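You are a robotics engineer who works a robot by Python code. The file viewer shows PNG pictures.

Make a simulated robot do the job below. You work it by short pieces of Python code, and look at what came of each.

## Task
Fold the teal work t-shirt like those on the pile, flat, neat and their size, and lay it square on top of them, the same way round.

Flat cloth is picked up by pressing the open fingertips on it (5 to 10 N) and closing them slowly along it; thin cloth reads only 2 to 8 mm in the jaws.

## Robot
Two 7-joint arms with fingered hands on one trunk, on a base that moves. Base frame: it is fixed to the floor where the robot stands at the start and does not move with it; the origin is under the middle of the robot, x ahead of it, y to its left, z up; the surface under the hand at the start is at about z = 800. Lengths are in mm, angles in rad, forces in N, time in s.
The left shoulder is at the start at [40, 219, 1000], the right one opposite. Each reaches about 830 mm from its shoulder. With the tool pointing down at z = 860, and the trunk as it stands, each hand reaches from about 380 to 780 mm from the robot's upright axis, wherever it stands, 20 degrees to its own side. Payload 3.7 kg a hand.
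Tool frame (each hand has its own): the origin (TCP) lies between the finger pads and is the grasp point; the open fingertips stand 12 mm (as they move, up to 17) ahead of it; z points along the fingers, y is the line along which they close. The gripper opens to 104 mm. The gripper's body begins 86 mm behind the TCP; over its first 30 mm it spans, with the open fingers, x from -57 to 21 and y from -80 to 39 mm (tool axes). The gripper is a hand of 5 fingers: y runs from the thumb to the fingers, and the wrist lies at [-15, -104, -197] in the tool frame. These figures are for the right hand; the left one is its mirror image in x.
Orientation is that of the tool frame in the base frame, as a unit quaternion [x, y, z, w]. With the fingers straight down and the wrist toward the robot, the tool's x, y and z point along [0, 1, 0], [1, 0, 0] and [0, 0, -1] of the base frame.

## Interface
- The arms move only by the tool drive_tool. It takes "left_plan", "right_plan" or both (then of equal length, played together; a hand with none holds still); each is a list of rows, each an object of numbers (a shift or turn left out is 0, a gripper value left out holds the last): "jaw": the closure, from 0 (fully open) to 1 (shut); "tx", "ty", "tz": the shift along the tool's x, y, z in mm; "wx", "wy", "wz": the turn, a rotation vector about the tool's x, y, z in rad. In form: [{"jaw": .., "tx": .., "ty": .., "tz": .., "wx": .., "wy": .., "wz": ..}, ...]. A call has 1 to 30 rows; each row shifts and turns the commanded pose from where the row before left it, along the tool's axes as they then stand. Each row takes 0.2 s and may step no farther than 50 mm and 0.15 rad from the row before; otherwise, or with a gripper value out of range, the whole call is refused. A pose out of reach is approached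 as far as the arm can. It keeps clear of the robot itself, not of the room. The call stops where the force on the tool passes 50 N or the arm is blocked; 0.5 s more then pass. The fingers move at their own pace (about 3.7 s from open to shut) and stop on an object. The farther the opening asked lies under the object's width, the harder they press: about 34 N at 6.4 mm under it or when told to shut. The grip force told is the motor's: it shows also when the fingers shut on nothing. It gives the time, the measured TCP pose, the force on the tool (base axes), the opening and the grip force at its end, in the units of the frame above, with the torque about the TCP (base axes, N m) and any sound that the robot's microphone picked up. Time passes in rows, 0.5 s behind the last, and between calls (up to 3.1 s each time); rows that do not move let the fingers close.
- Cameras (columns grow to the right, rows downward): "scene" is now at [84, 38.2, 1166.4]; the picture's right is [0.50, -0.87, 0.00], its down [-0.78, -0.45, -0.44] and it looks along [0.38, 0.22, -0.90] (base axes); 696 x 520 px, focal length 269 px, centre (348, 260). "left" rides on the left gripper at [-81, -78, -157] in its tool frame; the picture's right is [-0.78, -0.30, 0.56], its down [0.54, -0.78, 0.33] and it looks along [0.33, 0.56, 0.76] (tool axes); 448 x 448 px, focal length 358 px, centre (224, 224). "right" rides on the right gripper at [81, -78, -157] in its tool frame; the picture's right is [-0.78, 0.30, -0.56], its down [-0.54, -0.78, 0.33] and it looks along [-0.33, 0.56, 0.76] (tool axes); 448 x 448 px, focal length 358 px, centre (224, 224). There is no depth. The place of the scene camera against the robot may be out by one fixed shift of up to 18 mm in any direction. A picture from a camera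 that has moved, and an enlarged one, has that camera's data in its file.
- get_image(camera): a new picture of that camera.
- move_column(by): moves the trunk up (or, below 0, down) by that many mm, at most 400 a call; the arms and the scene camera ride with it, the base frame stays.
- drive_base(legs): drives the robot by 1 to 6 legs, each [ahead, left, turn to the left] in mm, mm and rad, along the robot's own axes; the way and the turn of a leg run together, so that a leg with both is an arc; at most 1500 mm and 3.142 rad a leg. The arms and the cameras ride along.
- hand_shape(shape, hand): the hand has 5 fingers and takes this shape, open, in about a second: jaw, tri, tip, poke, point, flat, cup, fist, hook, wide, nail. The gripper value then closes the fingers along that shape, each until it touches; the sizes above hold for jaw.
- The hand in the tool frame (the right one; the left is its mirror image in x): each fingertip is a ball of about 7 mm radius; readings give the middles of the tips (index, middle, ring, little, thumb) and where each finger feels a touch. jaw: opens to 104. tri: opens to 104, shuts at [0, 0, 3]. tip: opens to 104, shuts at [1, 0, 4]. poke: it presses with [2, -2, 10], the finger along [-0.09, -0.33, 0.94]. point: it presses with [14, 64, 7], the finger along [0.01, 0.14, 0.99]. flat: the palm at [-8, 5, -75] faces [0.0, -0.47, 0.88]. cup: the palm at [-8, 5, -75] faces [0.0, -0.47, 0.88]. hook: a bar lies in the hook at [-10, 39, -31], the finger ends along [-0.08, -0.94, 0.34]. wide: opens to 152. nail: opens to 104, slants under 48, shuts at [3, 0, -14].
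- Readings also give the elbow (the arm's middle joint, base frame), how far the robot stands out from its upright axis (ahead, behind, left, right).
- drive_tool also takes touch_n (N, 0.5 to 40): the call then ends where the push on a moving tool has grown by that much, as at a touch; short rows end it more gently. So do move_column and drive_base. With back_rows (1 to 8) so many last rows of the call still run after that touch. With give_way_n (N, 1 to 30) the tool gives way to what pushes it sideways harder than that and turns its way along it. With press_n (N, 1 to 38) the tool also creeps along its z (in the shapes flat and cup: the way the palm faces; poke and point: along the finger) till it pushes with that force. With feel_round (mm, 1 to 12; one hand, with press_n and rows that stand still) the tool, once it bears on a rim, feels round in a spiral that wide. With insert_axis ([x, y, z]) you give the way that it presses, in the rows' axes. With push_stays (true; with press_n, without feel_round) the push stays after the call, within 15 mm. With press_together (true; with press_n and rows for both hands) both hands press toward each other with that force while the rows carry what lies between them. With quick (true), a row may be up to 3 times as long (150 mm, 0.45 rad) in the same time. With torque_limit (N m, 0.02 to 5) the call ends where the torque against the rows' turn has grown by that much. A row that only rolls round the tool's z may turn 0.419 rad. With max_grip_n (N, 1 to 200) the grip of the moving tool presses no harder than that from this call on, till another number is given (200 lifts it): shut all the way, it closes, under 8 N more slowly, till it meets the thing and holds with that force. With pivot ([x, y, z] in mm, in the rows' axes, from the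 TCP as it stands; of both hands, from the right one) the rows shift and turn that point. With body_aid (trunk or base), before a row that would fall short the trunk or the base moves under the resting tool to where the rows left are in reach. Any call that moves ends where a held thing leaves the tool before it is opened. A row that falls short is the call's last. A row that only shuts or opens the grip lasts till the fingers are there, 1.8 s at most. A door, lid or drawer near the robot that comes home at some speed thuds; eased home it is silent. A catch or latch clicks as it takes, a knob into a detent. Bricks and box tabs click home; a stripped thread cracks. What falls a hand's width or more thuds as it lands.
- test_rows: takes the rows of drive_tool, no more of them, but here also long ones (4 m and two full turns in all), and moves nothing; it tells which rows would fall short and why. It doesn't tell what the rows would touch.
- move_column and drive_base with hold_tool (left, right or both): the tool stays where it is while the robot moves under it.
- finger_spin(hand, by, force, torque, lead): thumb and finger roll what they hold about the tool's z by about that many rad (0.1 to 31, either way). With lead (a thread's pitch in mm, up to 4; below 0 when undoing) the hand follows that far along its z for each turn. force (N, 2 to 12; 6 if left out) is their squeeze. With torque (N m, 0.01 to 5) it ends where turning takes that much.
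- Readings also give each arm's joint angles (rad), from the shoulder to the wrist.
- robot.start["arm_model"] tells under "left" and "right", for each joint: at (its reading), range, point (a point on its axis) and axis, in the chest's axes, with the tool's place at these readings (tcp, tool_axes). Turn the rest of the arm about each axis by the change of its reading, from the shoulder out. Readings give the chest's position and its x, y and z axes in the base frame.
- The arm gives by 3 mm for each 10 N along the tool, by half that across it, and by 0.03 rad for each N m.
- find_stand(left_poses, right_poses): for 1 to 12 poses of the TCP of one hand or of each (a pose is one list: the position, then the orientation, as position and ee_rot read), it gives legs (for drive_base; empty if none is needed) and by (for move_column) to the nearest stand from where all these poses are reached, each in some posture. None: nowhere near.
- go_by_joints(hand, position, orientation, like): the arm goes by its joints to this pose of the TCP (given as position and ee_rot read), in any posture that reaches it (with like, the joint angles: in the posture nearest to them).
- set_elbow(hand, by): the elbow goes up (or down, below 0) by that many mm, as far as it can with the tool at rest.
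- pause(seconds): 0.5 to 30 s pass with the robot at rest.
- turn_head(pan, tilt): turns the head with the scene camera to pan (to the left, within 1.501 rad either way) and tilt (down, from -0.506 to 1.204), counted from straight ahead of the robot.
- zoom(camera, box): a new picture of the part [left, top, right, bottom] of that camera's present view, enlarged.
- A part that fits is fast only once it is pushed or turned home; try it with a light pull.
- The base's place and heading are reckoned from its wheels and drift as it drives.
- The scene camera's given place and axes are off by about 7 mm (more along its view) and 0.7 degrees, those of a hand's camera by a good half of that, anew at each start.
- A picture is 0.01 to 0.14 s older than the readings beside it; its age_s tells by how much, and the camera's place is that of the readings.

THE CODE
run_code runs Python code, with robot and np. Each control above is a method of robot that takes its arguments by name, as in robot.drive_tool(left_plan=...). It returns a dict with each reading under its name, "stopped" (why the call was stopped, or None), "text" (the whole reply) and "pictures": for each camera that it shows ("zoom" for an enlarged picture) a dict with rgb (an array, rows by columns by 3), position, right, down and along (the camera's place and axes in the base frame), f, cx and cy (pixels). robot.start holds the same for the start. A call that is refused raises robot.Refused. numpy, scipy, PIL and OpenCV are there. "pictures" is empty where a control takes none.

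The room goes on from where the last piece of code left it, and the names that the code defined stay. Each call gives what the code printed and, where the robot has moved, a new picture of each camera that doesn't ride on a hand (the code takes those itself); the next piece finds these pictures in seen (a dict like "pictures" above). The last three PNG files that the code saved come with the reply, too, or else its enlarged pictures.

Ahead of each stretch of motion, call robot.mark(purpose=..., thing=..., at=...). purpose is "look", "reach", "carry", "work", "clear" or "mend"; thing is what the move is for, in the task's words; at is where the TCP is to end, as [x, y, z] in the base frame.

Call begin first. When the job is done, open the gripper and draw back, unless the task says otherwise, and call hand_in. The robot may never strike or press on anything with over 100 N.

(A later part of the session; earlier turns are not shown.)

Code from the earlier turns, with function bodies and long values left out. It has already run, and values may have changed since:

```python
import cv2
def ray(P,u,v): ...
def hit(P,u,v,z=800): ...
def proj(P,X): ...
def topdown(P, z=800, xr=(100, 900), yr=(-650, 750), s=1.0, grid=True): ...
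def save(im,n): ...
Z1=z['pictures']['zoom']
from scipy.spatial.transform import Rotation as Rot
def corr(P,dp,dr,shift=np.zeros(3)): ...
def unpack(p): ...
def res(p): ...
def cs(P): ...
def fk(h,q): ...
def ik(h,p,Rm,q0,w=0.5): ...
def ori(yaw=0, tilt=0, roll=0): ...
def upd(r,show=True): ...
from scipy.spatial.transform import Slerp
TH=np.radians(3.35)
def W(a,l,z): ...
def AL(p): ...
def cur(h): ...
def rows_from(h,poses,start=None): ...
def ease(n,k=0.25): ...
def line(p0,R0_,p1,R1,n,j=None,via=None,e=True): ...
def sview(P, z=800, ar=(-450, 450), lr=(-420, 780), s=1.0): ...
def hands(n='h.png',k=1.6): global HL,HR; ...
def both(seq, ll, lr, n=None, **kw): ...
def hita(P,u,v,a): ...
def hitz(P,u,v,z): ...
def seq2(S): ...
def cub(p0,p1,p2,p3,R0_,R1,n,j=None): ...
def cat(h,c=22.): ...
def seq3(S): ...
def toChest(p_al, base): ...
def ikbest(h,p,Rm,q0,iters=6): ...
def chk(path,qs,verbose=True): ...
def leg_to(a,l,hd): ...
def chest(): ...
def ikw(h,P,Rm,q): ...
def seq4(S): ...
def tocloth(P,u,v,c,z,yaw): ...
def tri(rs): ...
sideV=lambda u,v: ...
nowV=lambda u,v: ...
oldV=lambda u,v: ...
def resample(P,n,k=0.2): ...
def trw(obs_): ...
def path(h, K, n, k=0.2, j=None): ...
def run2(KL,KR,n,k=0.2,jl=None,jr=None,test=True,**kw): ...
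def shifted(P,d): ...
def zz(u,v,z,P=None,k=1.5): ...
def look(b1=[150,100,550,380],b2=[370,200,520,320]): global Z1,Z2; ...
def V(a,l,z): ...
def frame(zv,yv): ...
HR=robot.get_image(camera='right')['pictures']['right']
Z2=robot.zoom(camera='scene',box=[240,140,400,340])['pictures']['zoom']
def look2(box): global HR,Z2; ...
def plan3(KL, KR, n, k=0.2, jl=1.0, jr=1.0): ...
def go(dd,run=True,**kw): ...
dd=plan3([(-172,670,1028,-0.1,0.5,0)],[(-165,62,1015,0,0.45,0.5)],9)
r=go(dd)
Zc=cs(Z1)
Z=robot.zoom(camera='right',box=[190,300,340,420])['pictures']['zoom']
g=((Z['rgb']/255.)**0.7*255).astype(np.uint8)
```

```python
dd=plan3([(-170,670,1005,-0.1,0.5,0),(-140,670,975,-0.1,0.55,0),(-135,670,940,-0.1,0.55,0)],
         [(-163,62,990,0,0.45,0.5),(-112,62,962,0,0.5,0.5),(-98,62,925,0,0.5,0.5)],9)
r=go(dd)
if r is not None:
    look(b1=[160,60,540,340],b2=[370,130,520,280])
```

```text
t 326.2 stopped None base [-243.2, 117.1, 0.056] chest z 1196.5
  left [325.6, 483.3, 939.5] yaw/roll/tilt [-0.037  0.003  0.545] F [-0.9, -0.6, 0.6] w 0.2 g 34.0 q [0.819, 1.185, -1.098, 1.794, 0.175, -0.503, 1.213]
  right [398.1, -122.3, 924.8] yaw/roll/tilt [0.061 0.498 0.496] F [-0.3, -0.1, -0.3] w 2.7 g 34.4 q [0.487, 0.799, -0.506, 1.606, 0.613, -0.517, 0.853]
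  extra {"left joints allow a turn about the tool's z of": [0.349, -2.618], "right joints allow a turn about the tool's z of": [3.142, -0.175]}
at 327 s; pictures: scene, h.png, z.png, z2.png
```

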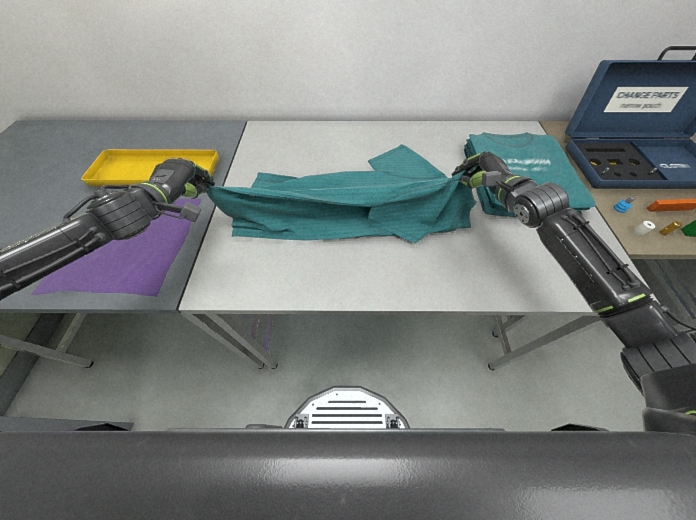

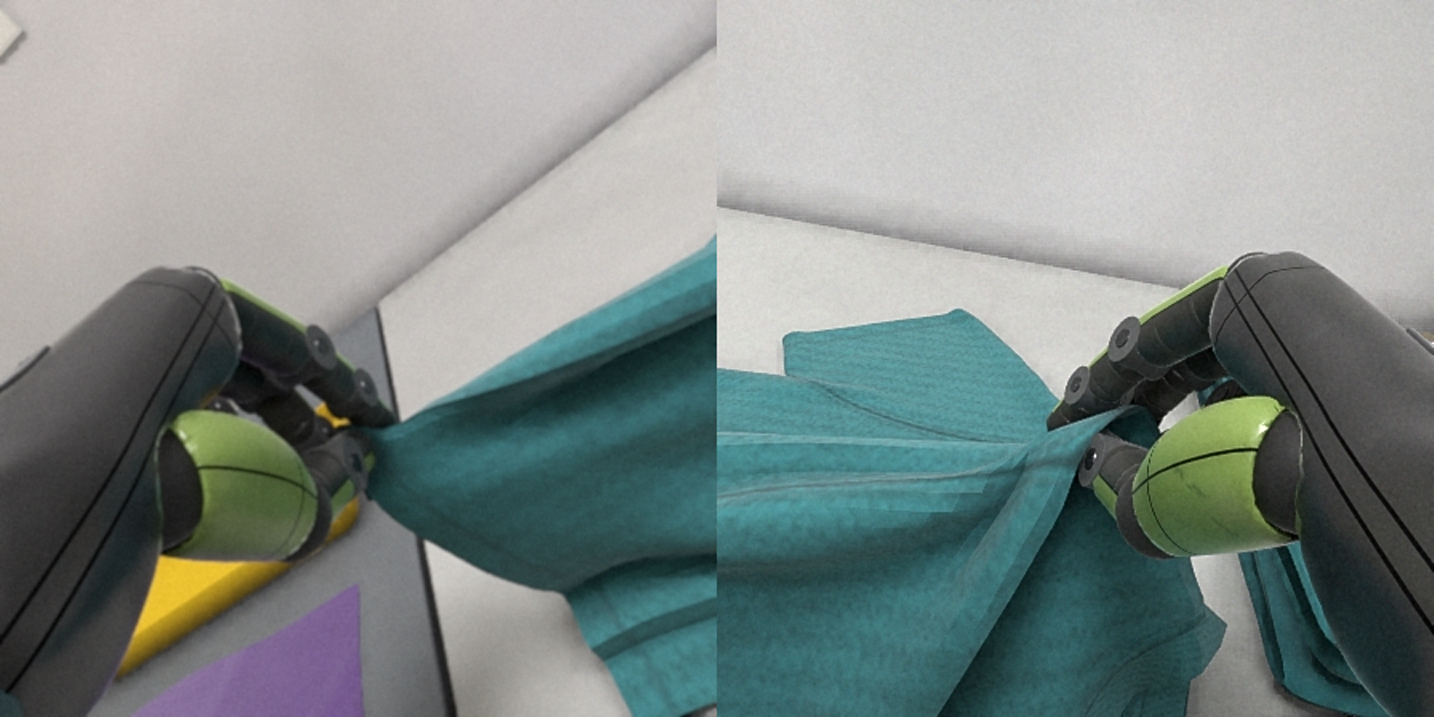

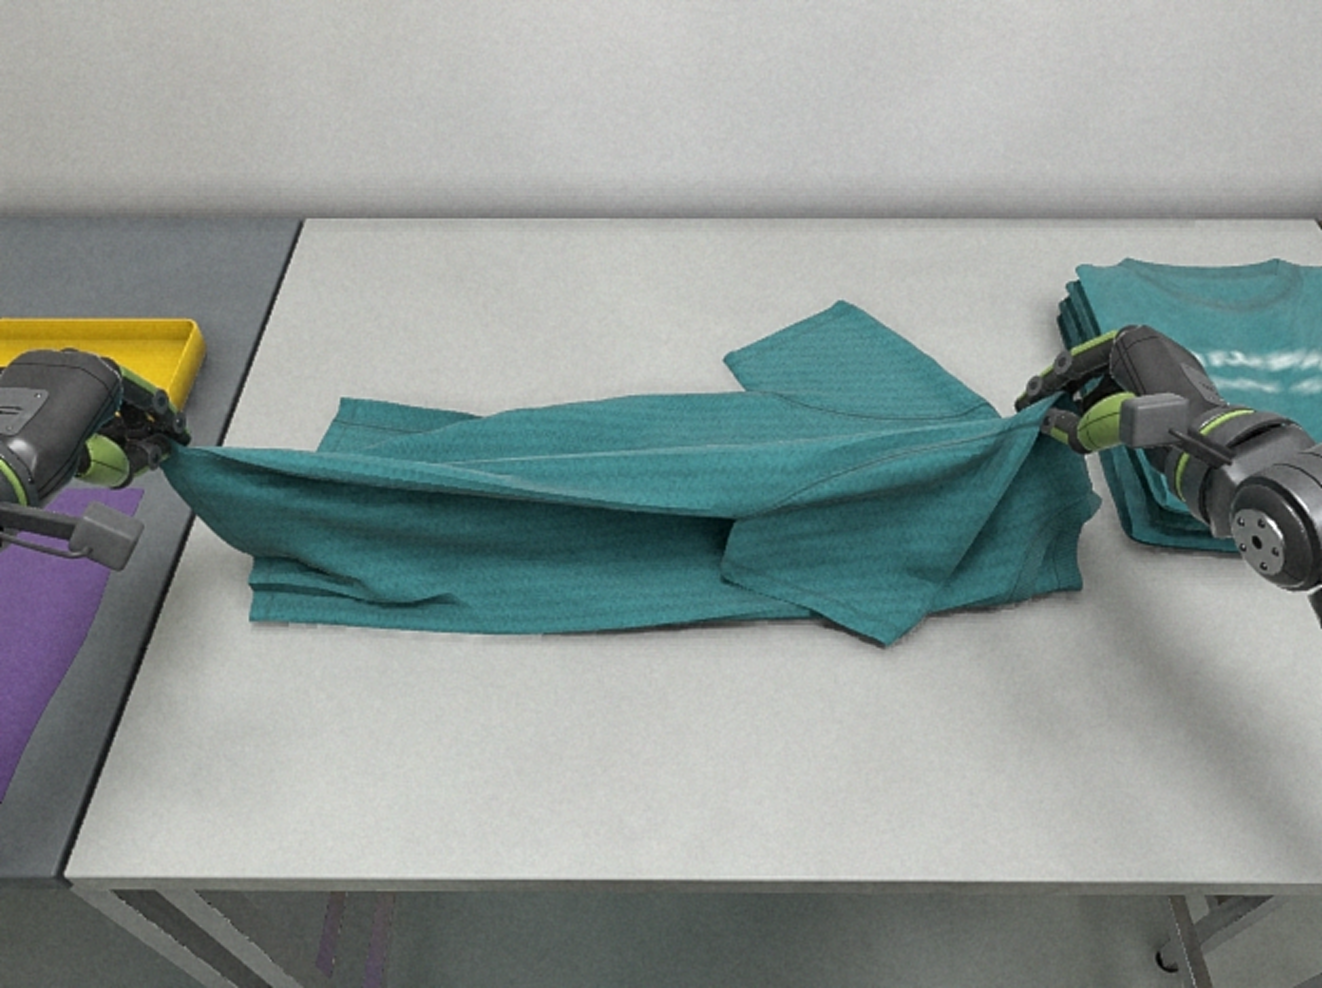

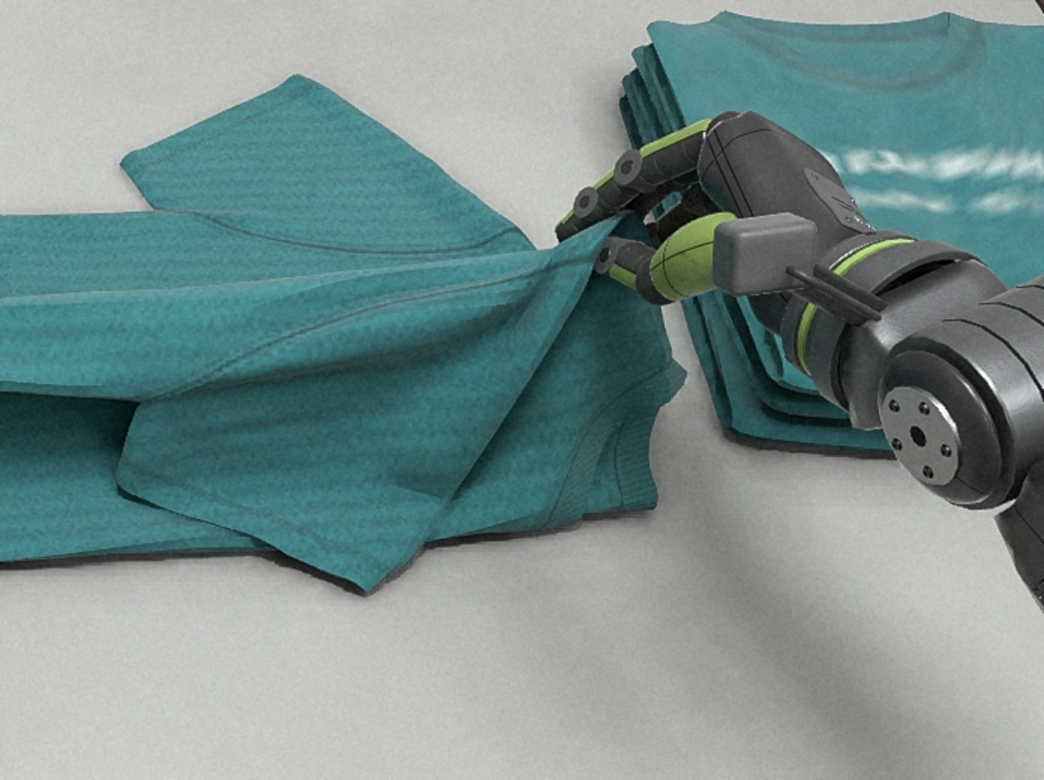

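```python
Rr=ori(TH,0.4,0.5); Rl=ori(TH-0.1,0.45)
S=[(-100,945),(-104,975),(-112,1003),(-135,1020),(-175,1022),(-218,1016),(-238,996),(-222,972),(-202,958),(-200,945),(-207,930),(-214,918),(-217,912)]
pL,RL=cur('left'); pR,RR=cur('right')
sL=Slerp([0,1],Rot.from_matrix([RL,Rl])); sR=Slerp([0,1],Rot.from_matrix([RR,Rr]))
Lp=[];Rp=[]
for i,(a_,z_) in enumerate(S):
    s=min(1,(i+1)/6)
    aL=[-137,-141,-148,-165,-195,-222,-236,-238,-238,-241,-246,-251,-254][i]
    zL=[958,985,1010,1024,1024,1015,1000,984,970,957,944,933,928][i]
    Lp.append((W(aL,669,zL),sL(s).as_matrix(),1.0)); Rp.append((W(a_,62,z_),sR(s).as_matrix(),1.0))
r=go(dict(left_plan=rows_from('left',Lp),right_plan=rows_from('right',Rp)))
if r is not None:
    look(b1=[160,60,540,340],b2=[370,150,520,300])
```

```text
t 330.1 stopped None base [-243.2, 117.1, 0.056] chest z 1197.7
  left [207.1, 474.4, 927.2] yaw/roll/tilt [-0.046 -0.004  0.454] F [-0.6, -0.2, 0.5] w 0.2 g 34.3 q [0.721, 1.482, -1.206, 2.162, -0.021, -0.583, 1.511]
  right [279.3, -129.5, 911.8] yaw/roll/tilt [0.054 0.497 0.401] F [-0.5, 0.1, -0.1] w 2.7 g 33.9 q [0.086, 1.04, -0.342, 1.995, 0.511, -0.539, 1.103]
  extra {"left joints allow a turn about the tool's z of": [0.349, -2.094], "right joints allow a turn about the tool's z of": [2.443, -0.349]}
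at 330 s; pictures: scene, h.png, z.png, z2.png
```

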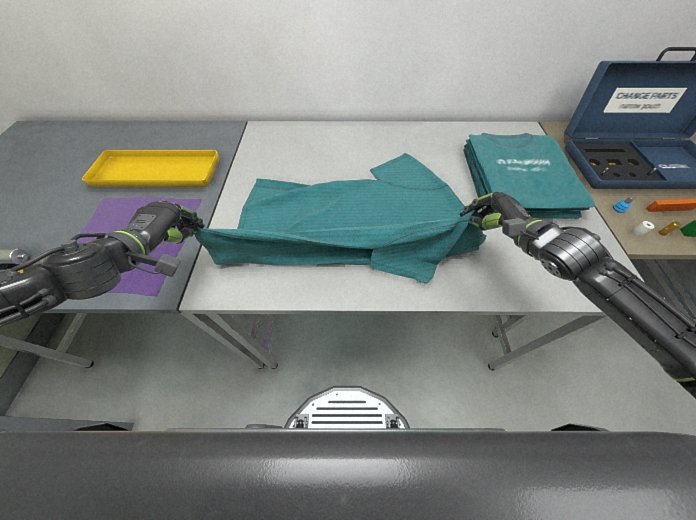

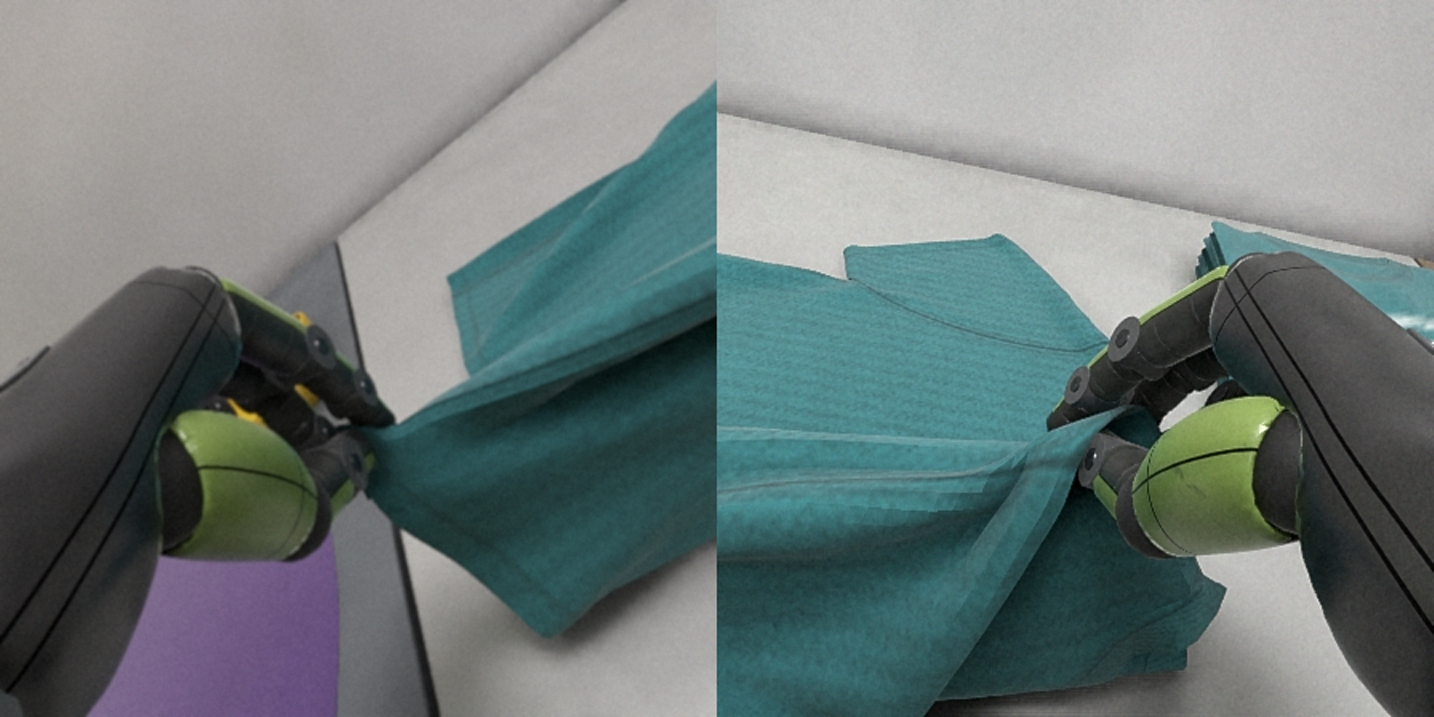

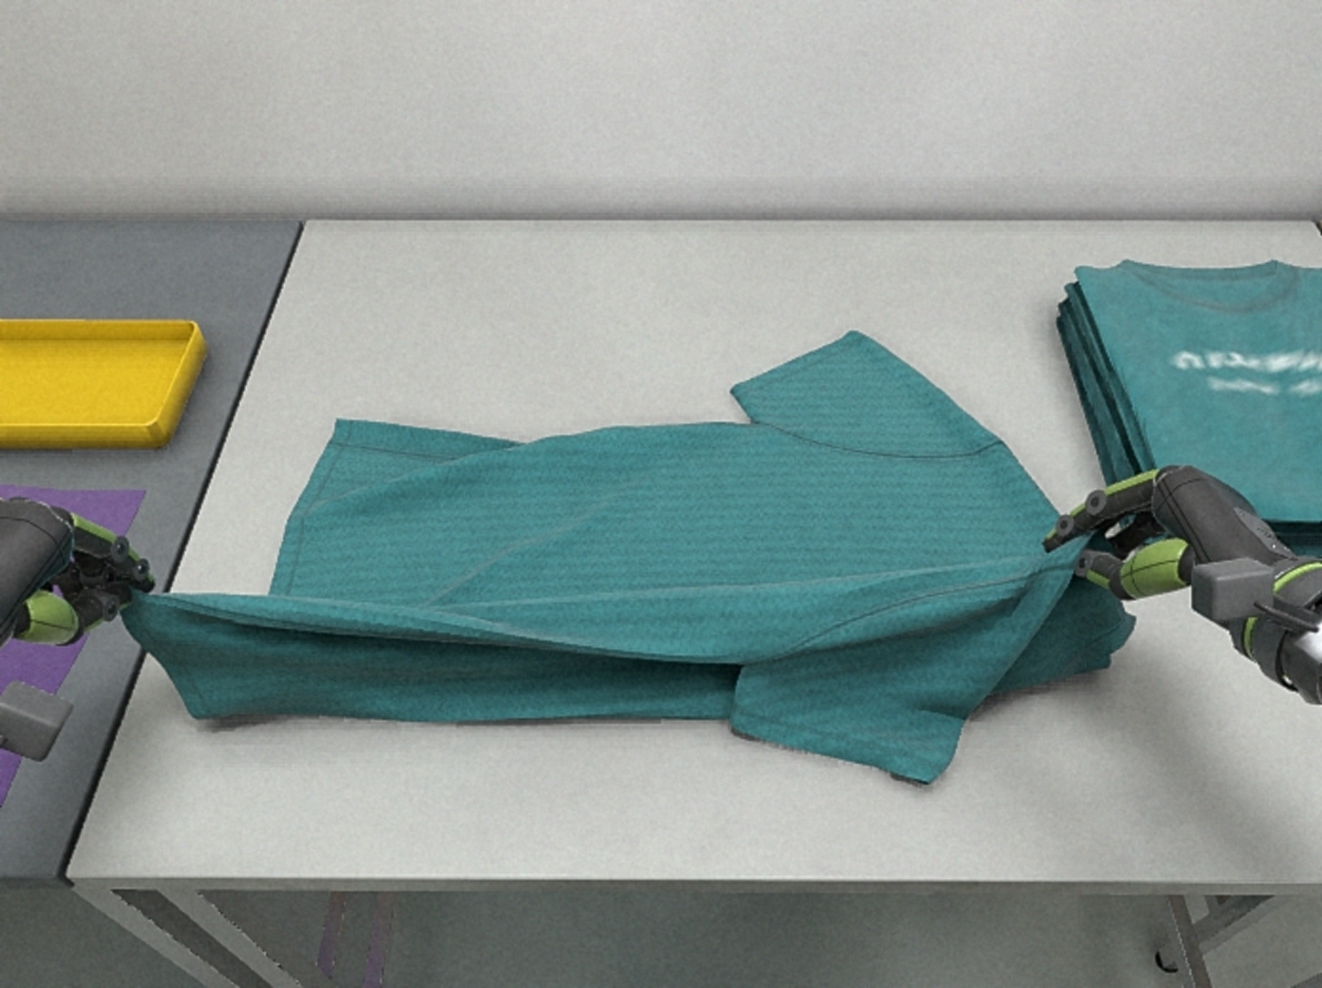

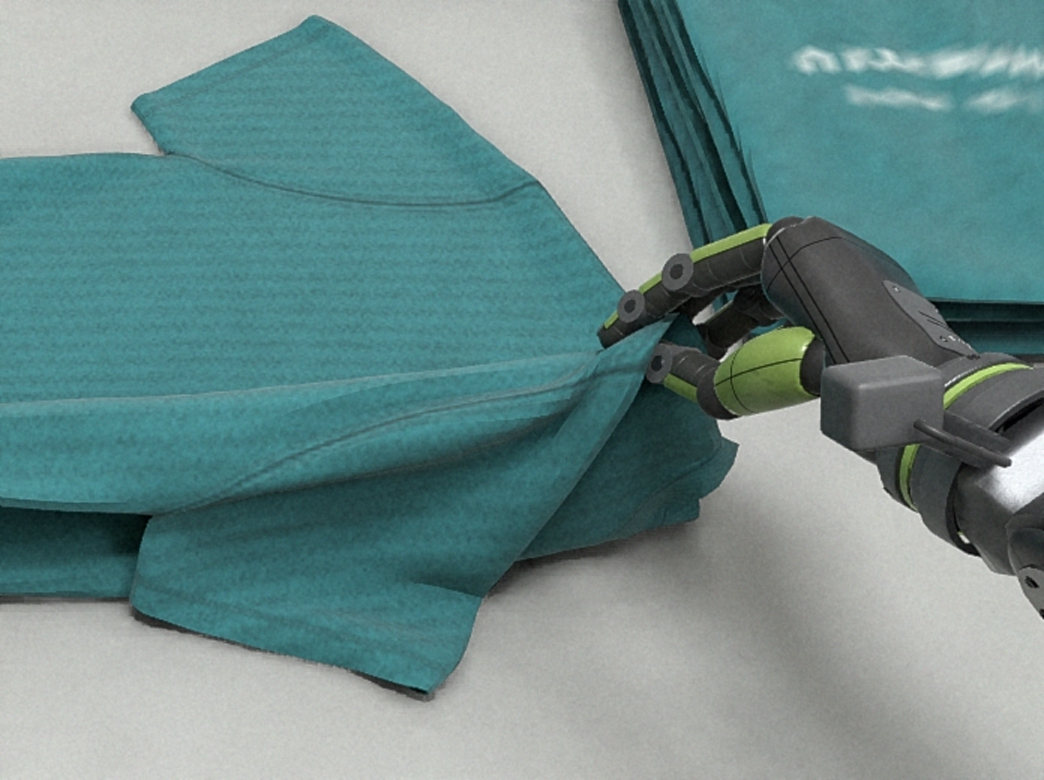

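```python
save(sview(cs(Z1),z=804,ar=(-420,260),lr=(-100,760),s=1.5),'b.png')
print(trw([(cs(Z2),738/1.5,445/1.5),(HR,(1226-717)/1.6,590/1.6)]))
print(trw([(cs(Z2),698/1.5,518/1.5),(HR,(1187-717)/1.6,668/1.6)]))
```

```text
(array([-216.,  -11.,  854.]), [0, 0])
(array([-226.,   -8.,  808.]), [0, 0])
at 330 s; pictures: b.png
```

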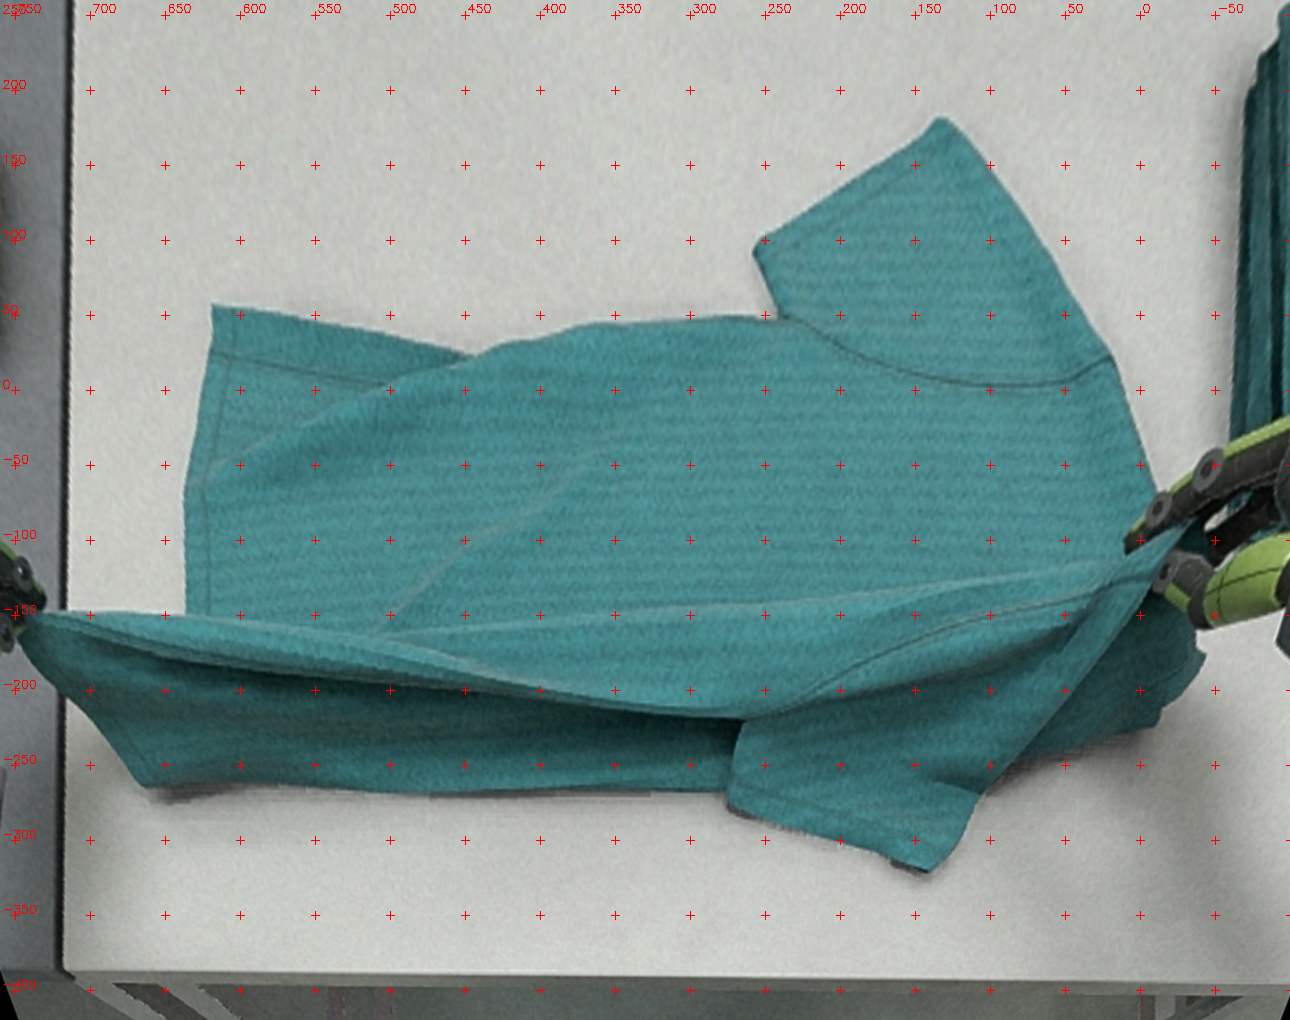

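```python
dd=plan3([(-305,669,888,-0.1,0.35,0)],[(-272,60,862,0,0.3,0.5)],6)
r=go(dd)
if r is not None:
    look(b1=[160,60,540,340],b2=[370,170,520,320])
    save(sview(cs(Z1),z=804,ar=(-420,260),lr=(-100,760),s=1.5),'z.png')
```

```text
t 332.5 stopped None base [-243.2, 117.1, 0.056] chest z 1197.8
  left [155.7, 471.9, 888.0] yaw/roll/tilt [-0.037  0.004  0.347] F [-0.7, -0.2, 0.4] w 0.2 g 33.9 q [0.632, 1.534, -1.262, 2.234, -0.087, -0.623, 1.573]
  right [224.2, -134.2, 862.8] yaw/roll/tilt [0.059 0.499 0.301] F [0.0, 0.0, -0.3] w 2.7 g 34.0 q [-0.113, 1.127, -0.33, 2.026, 0.483, -0.422, 1.155]
  extra {"left joints allow a turn about the tool's z of": [0.349, -2.094], "right joints allow a turn about the tool's z of": [2.443, -0.349]}
at 333 s; pictures: scene, h.png, z2.png, z.png
```

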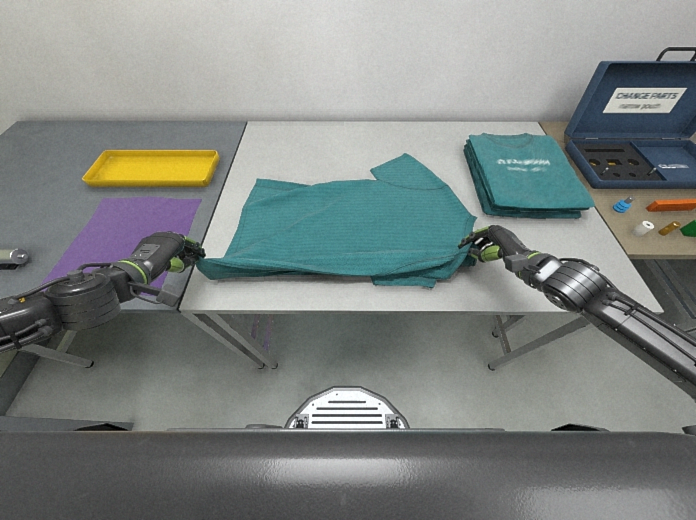

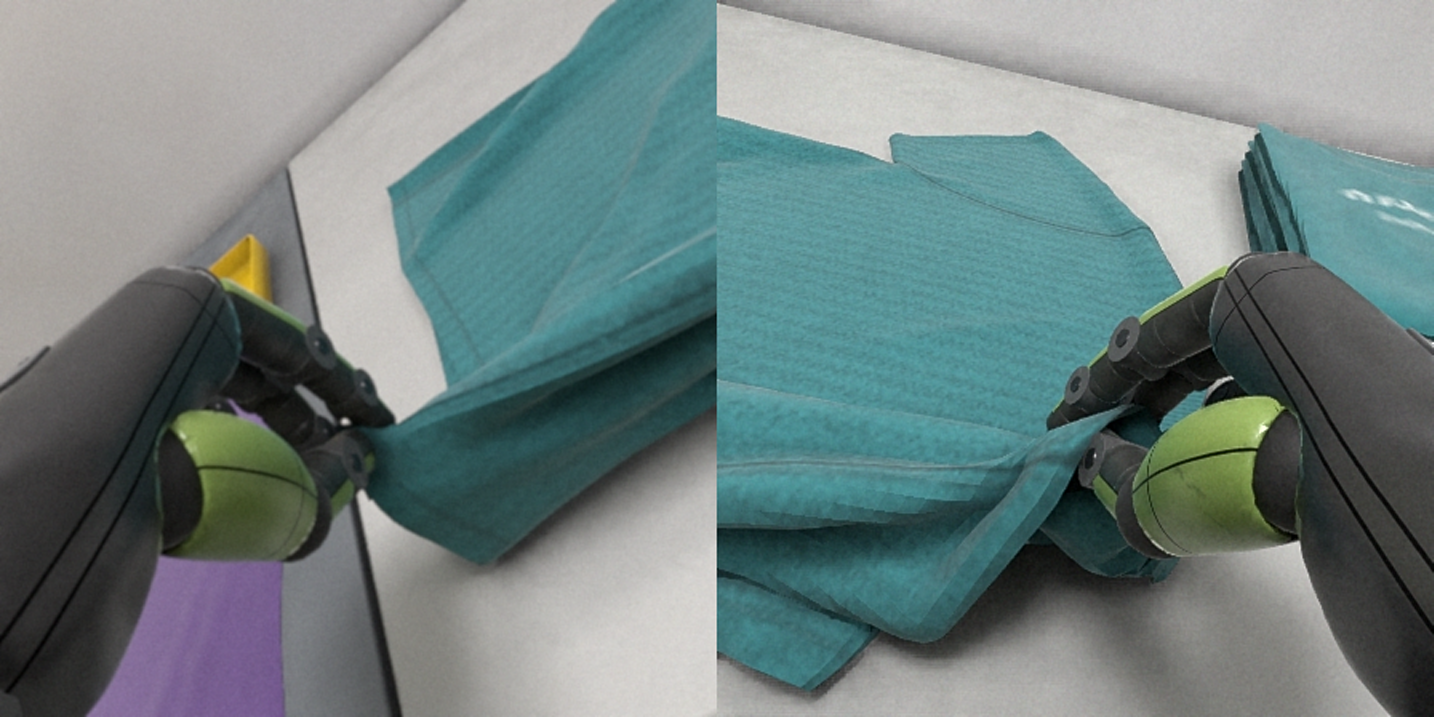

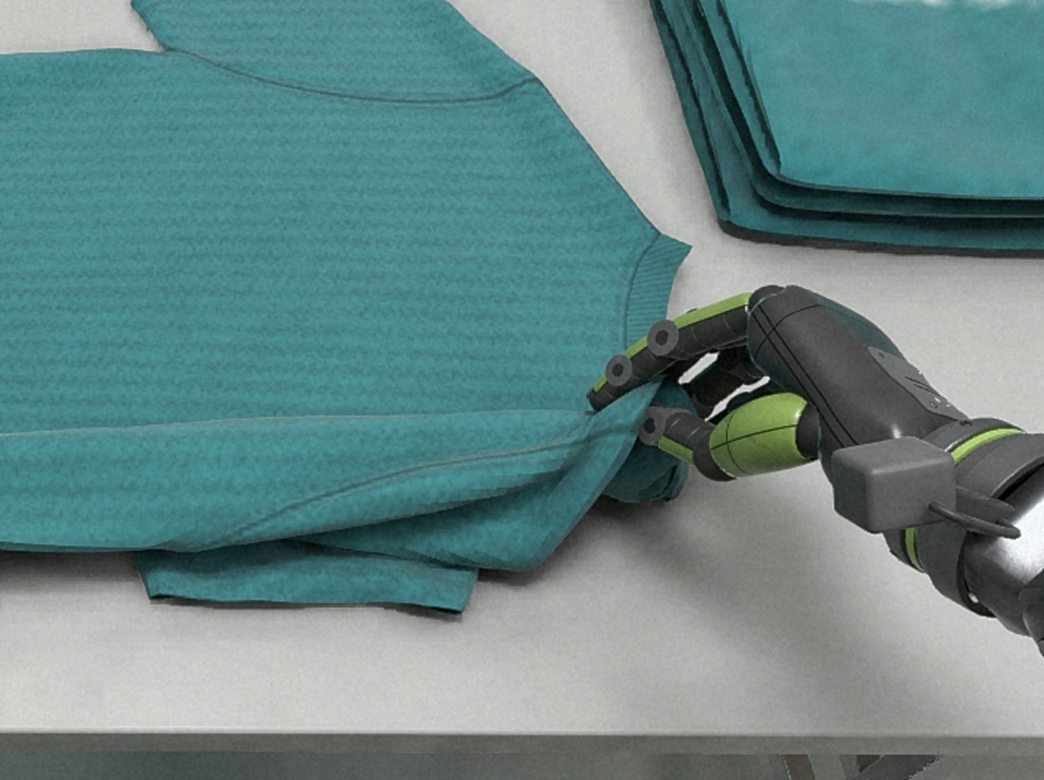

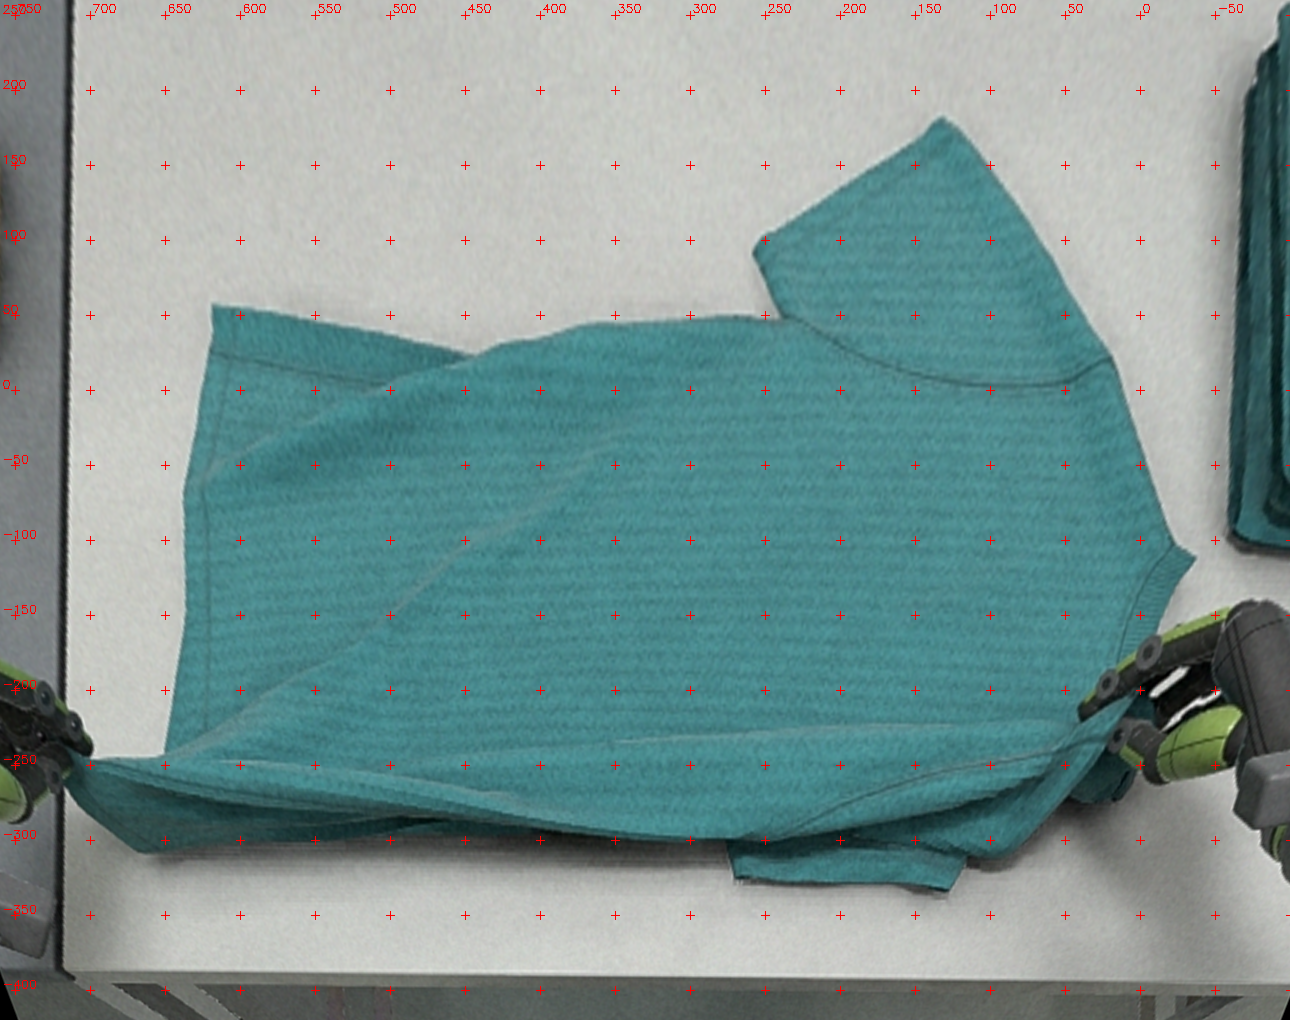

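```python
Z=robot.zoom(camera='right',box=[180,270,330,400])['pictures']['zoom']
g=((Z['rgb']/255.)**0.7*255).astype(np.uint8); save(cv2.resize(g,None,fx=2,fy=2,interpolation=cv2.INTER_CUBIC),'z.png')
Z=robot.zoom(camera='scene',box=[440,230,510,285])['pictures']['zoom']
g=((Z['rgb']/255.)**0.7*255).astype(np.uint8); save(cv2.resize(g,None,fx=1.5,fy=1.5,interpolation=cv2.INTER_CUBIC),'z2.png')
```

```text
at 333 s; pictures: z.png, z2.png
```

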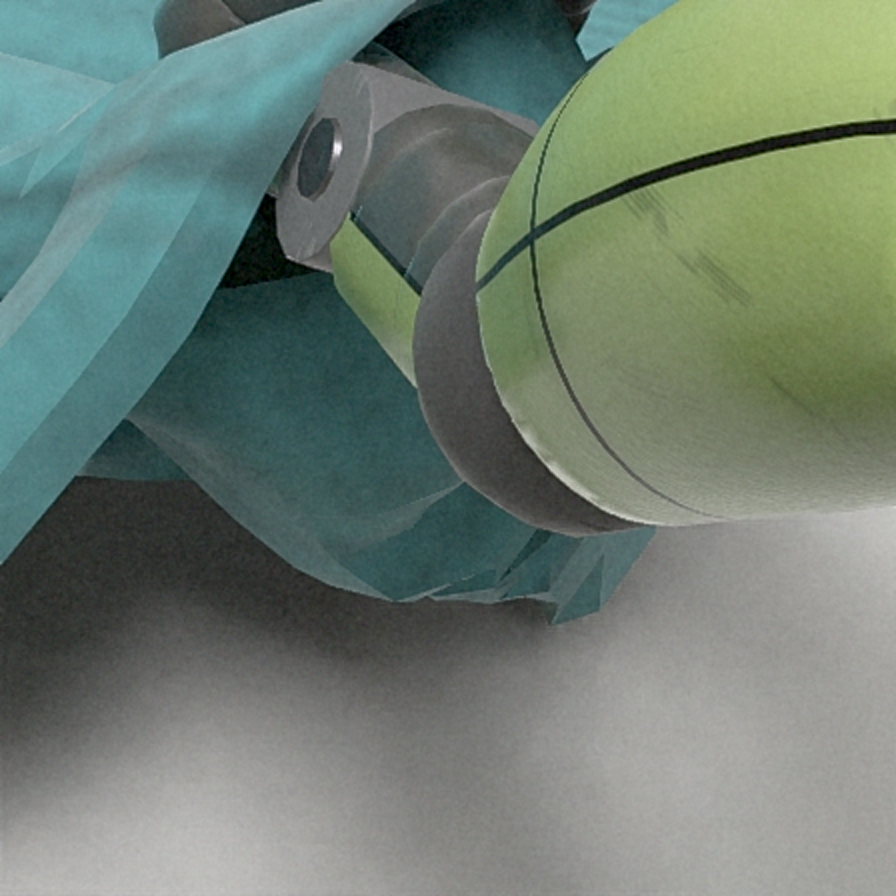

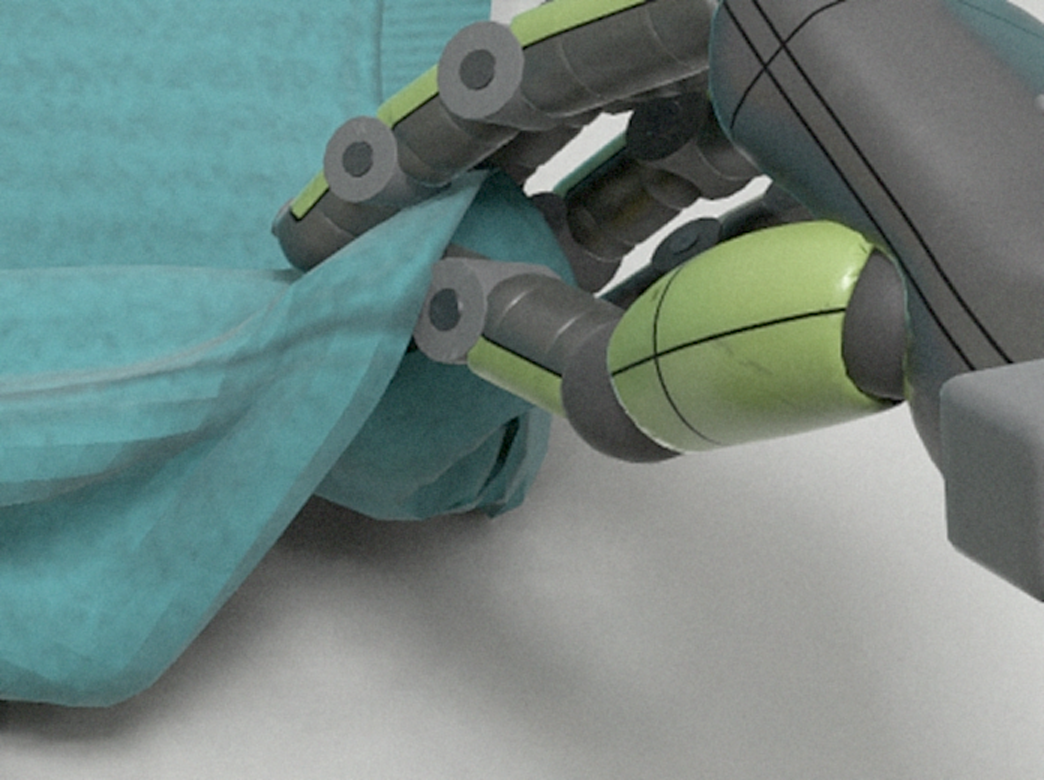

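```python
dd=plan3([(-345,669,872,-0.1,0.25,0),(-375,667,852,-0.1,0.18,0)],[(-325,56,850,0,0.2,0.45),(-358,54,830,0,0.12,0.4)],7)
r=go(dd)
if r is not None:
    look(b1=[160,60,540,340],b2=[420,200,520,320])
    save(sview(cs(Z1),z=804,ar=(-420,260),lr=(-100,760),s=1.5),'z.png')
```

```text
t 335.0 stopped None base [-243.2, 117.1, 0.054] chest z 1198.2
  left [87.3, 465.0, 852.4] yaw/roll/tilt [-0.042 -0.007  0.187] F [-0.2, -0.5, 0.7] w 0.2 g 33.7 q [0.545, 1.604, -1.33, 2.321, -0.075, -0.642, 1.574]
  right [140.2, -144.8, 829.1] yaw/roll/tilt [0.061 0.404 0.122] F [-0.2, 0.4, 0.1] w 2.6 g 33.6 q [-0.431, 1.29, -0.213, 2.155, 0.443, -0.429, 1.213]
  extra {"left joints allow a turn about the tool's z of": [0.349, -1.92], "right joints allow a turn about the tool's z of": [2.269, -0.349]}
at 335 s; pictures: scene, h.png, z2.png, z.png
```

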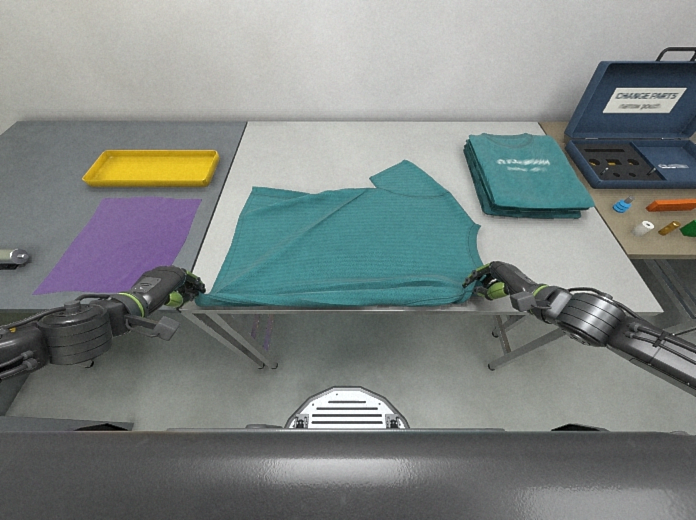

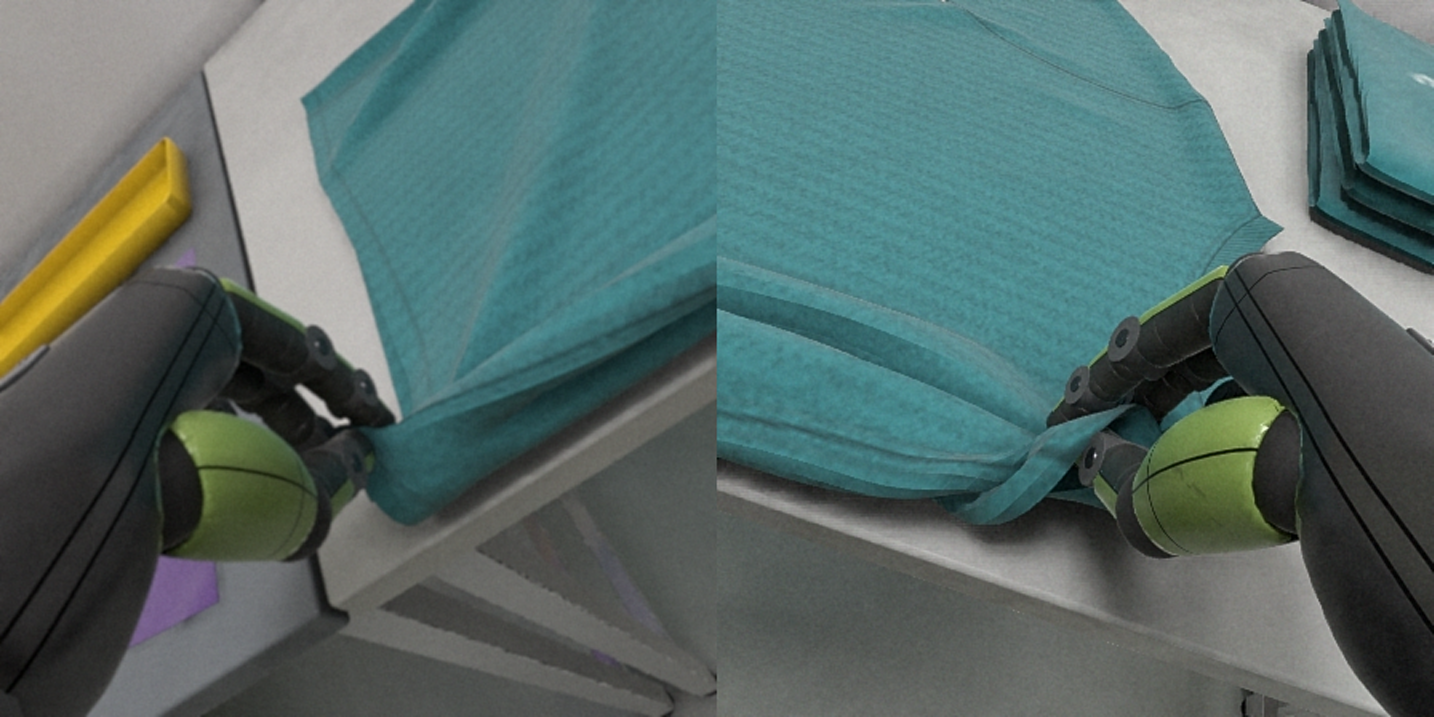

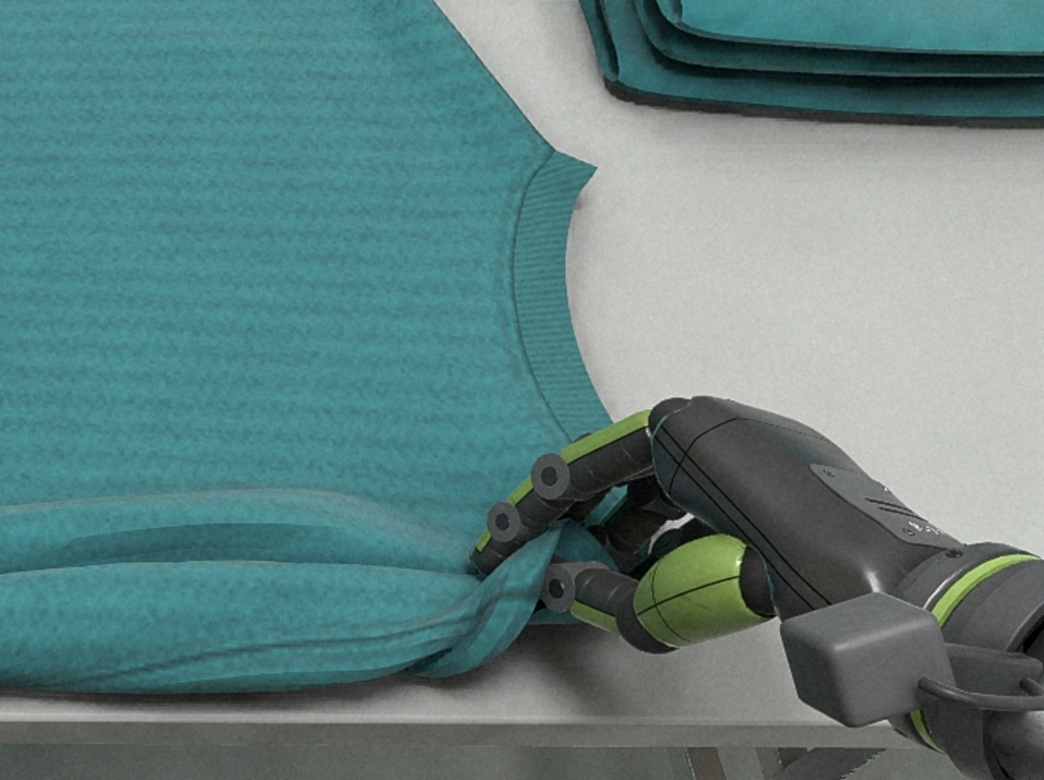

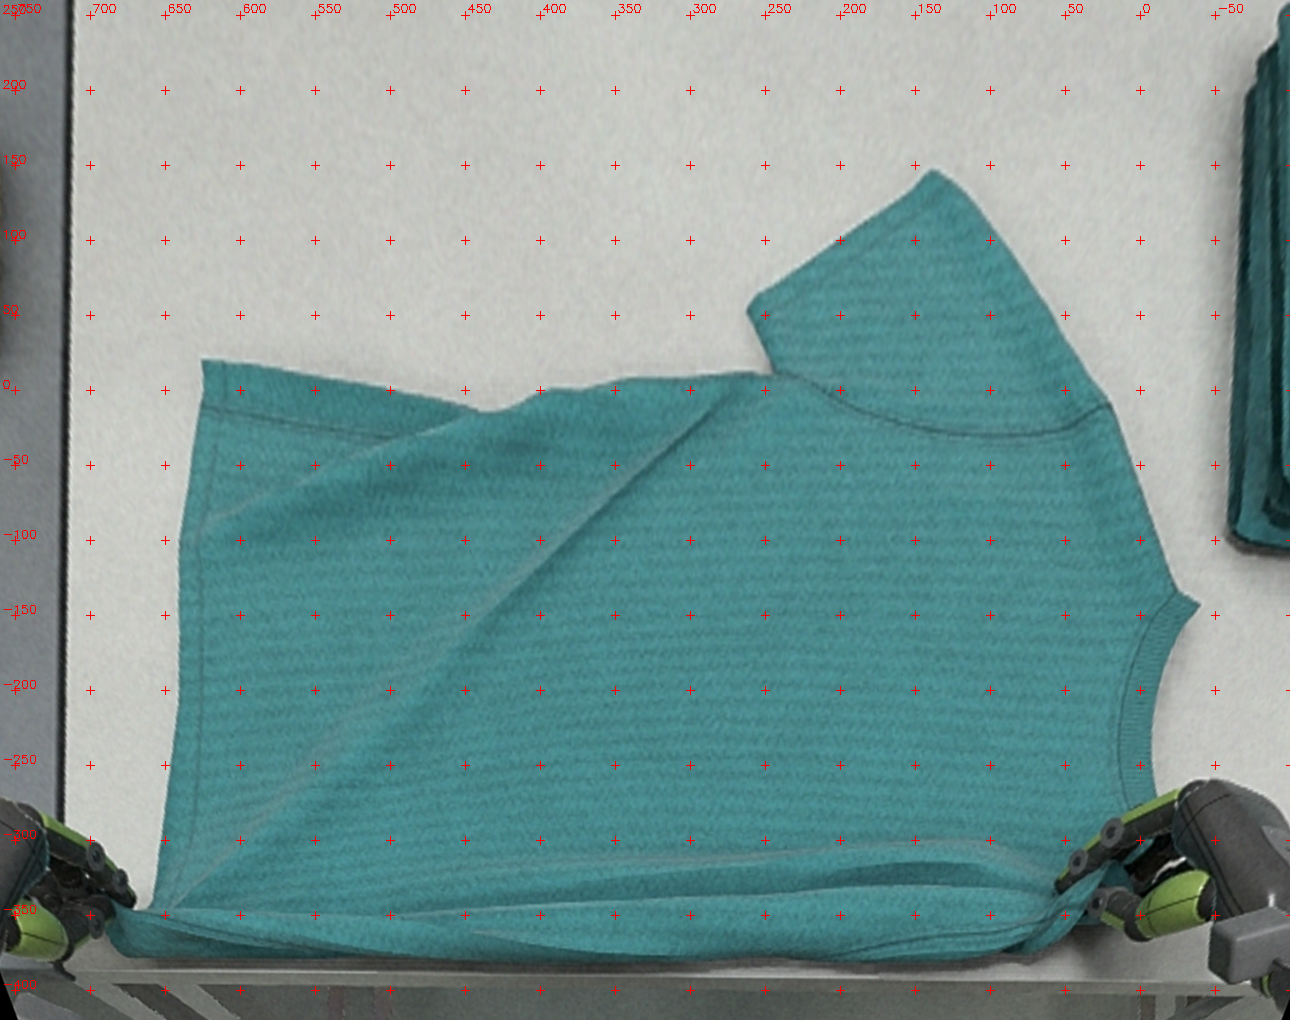

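```python
Z=robot.zoom(camera='left',box=[170,20,310,160])['pictures']['zoom']
g=((Z['rgb']/255.)**0.7*255).astype(np.uint8); A_=cv2.resize(g,None,fx=1.6,fy=1.6,interpolation=cv2.INTER_CUBIC)
Z=robot.zoom(camera='left',box=[185,205,325,345])['pictures']['zoom']
g=((Z['rgb']/255.)**0.7*255).astype(np.uint8); B_=cv2.resize(g,None,fx=1.6,fy=1.6,interpolation=cv2.INTER_CUBIC)
save(np.hstack([A_,B_]),'z.png')
Z=robot.zoom(camera='scene',box=[225,170,345,250])['pictures']['zoom']
g=((Z['rgb']/255.)**0.7*255).astype(np.uint8); save(cv2.resize(g,None,fx=1.7,fy=1.7,interpolation=cv2.INTER_CUBIC),'z2.png')
Z=robot.zoom(camera='scene',box=[165,260,265,325])['pictures']['zoom']
g=((Z['rgb']/255.)**0.7*255).astype(np.uint8); save(cv2.resize(g,None,fx=1.7,fy=1.7,interpolation=cv2.INTER_CUBIC),'z3.png')
```

```text
at 335 s; pictures: z.png, z2.png, z3.png
```

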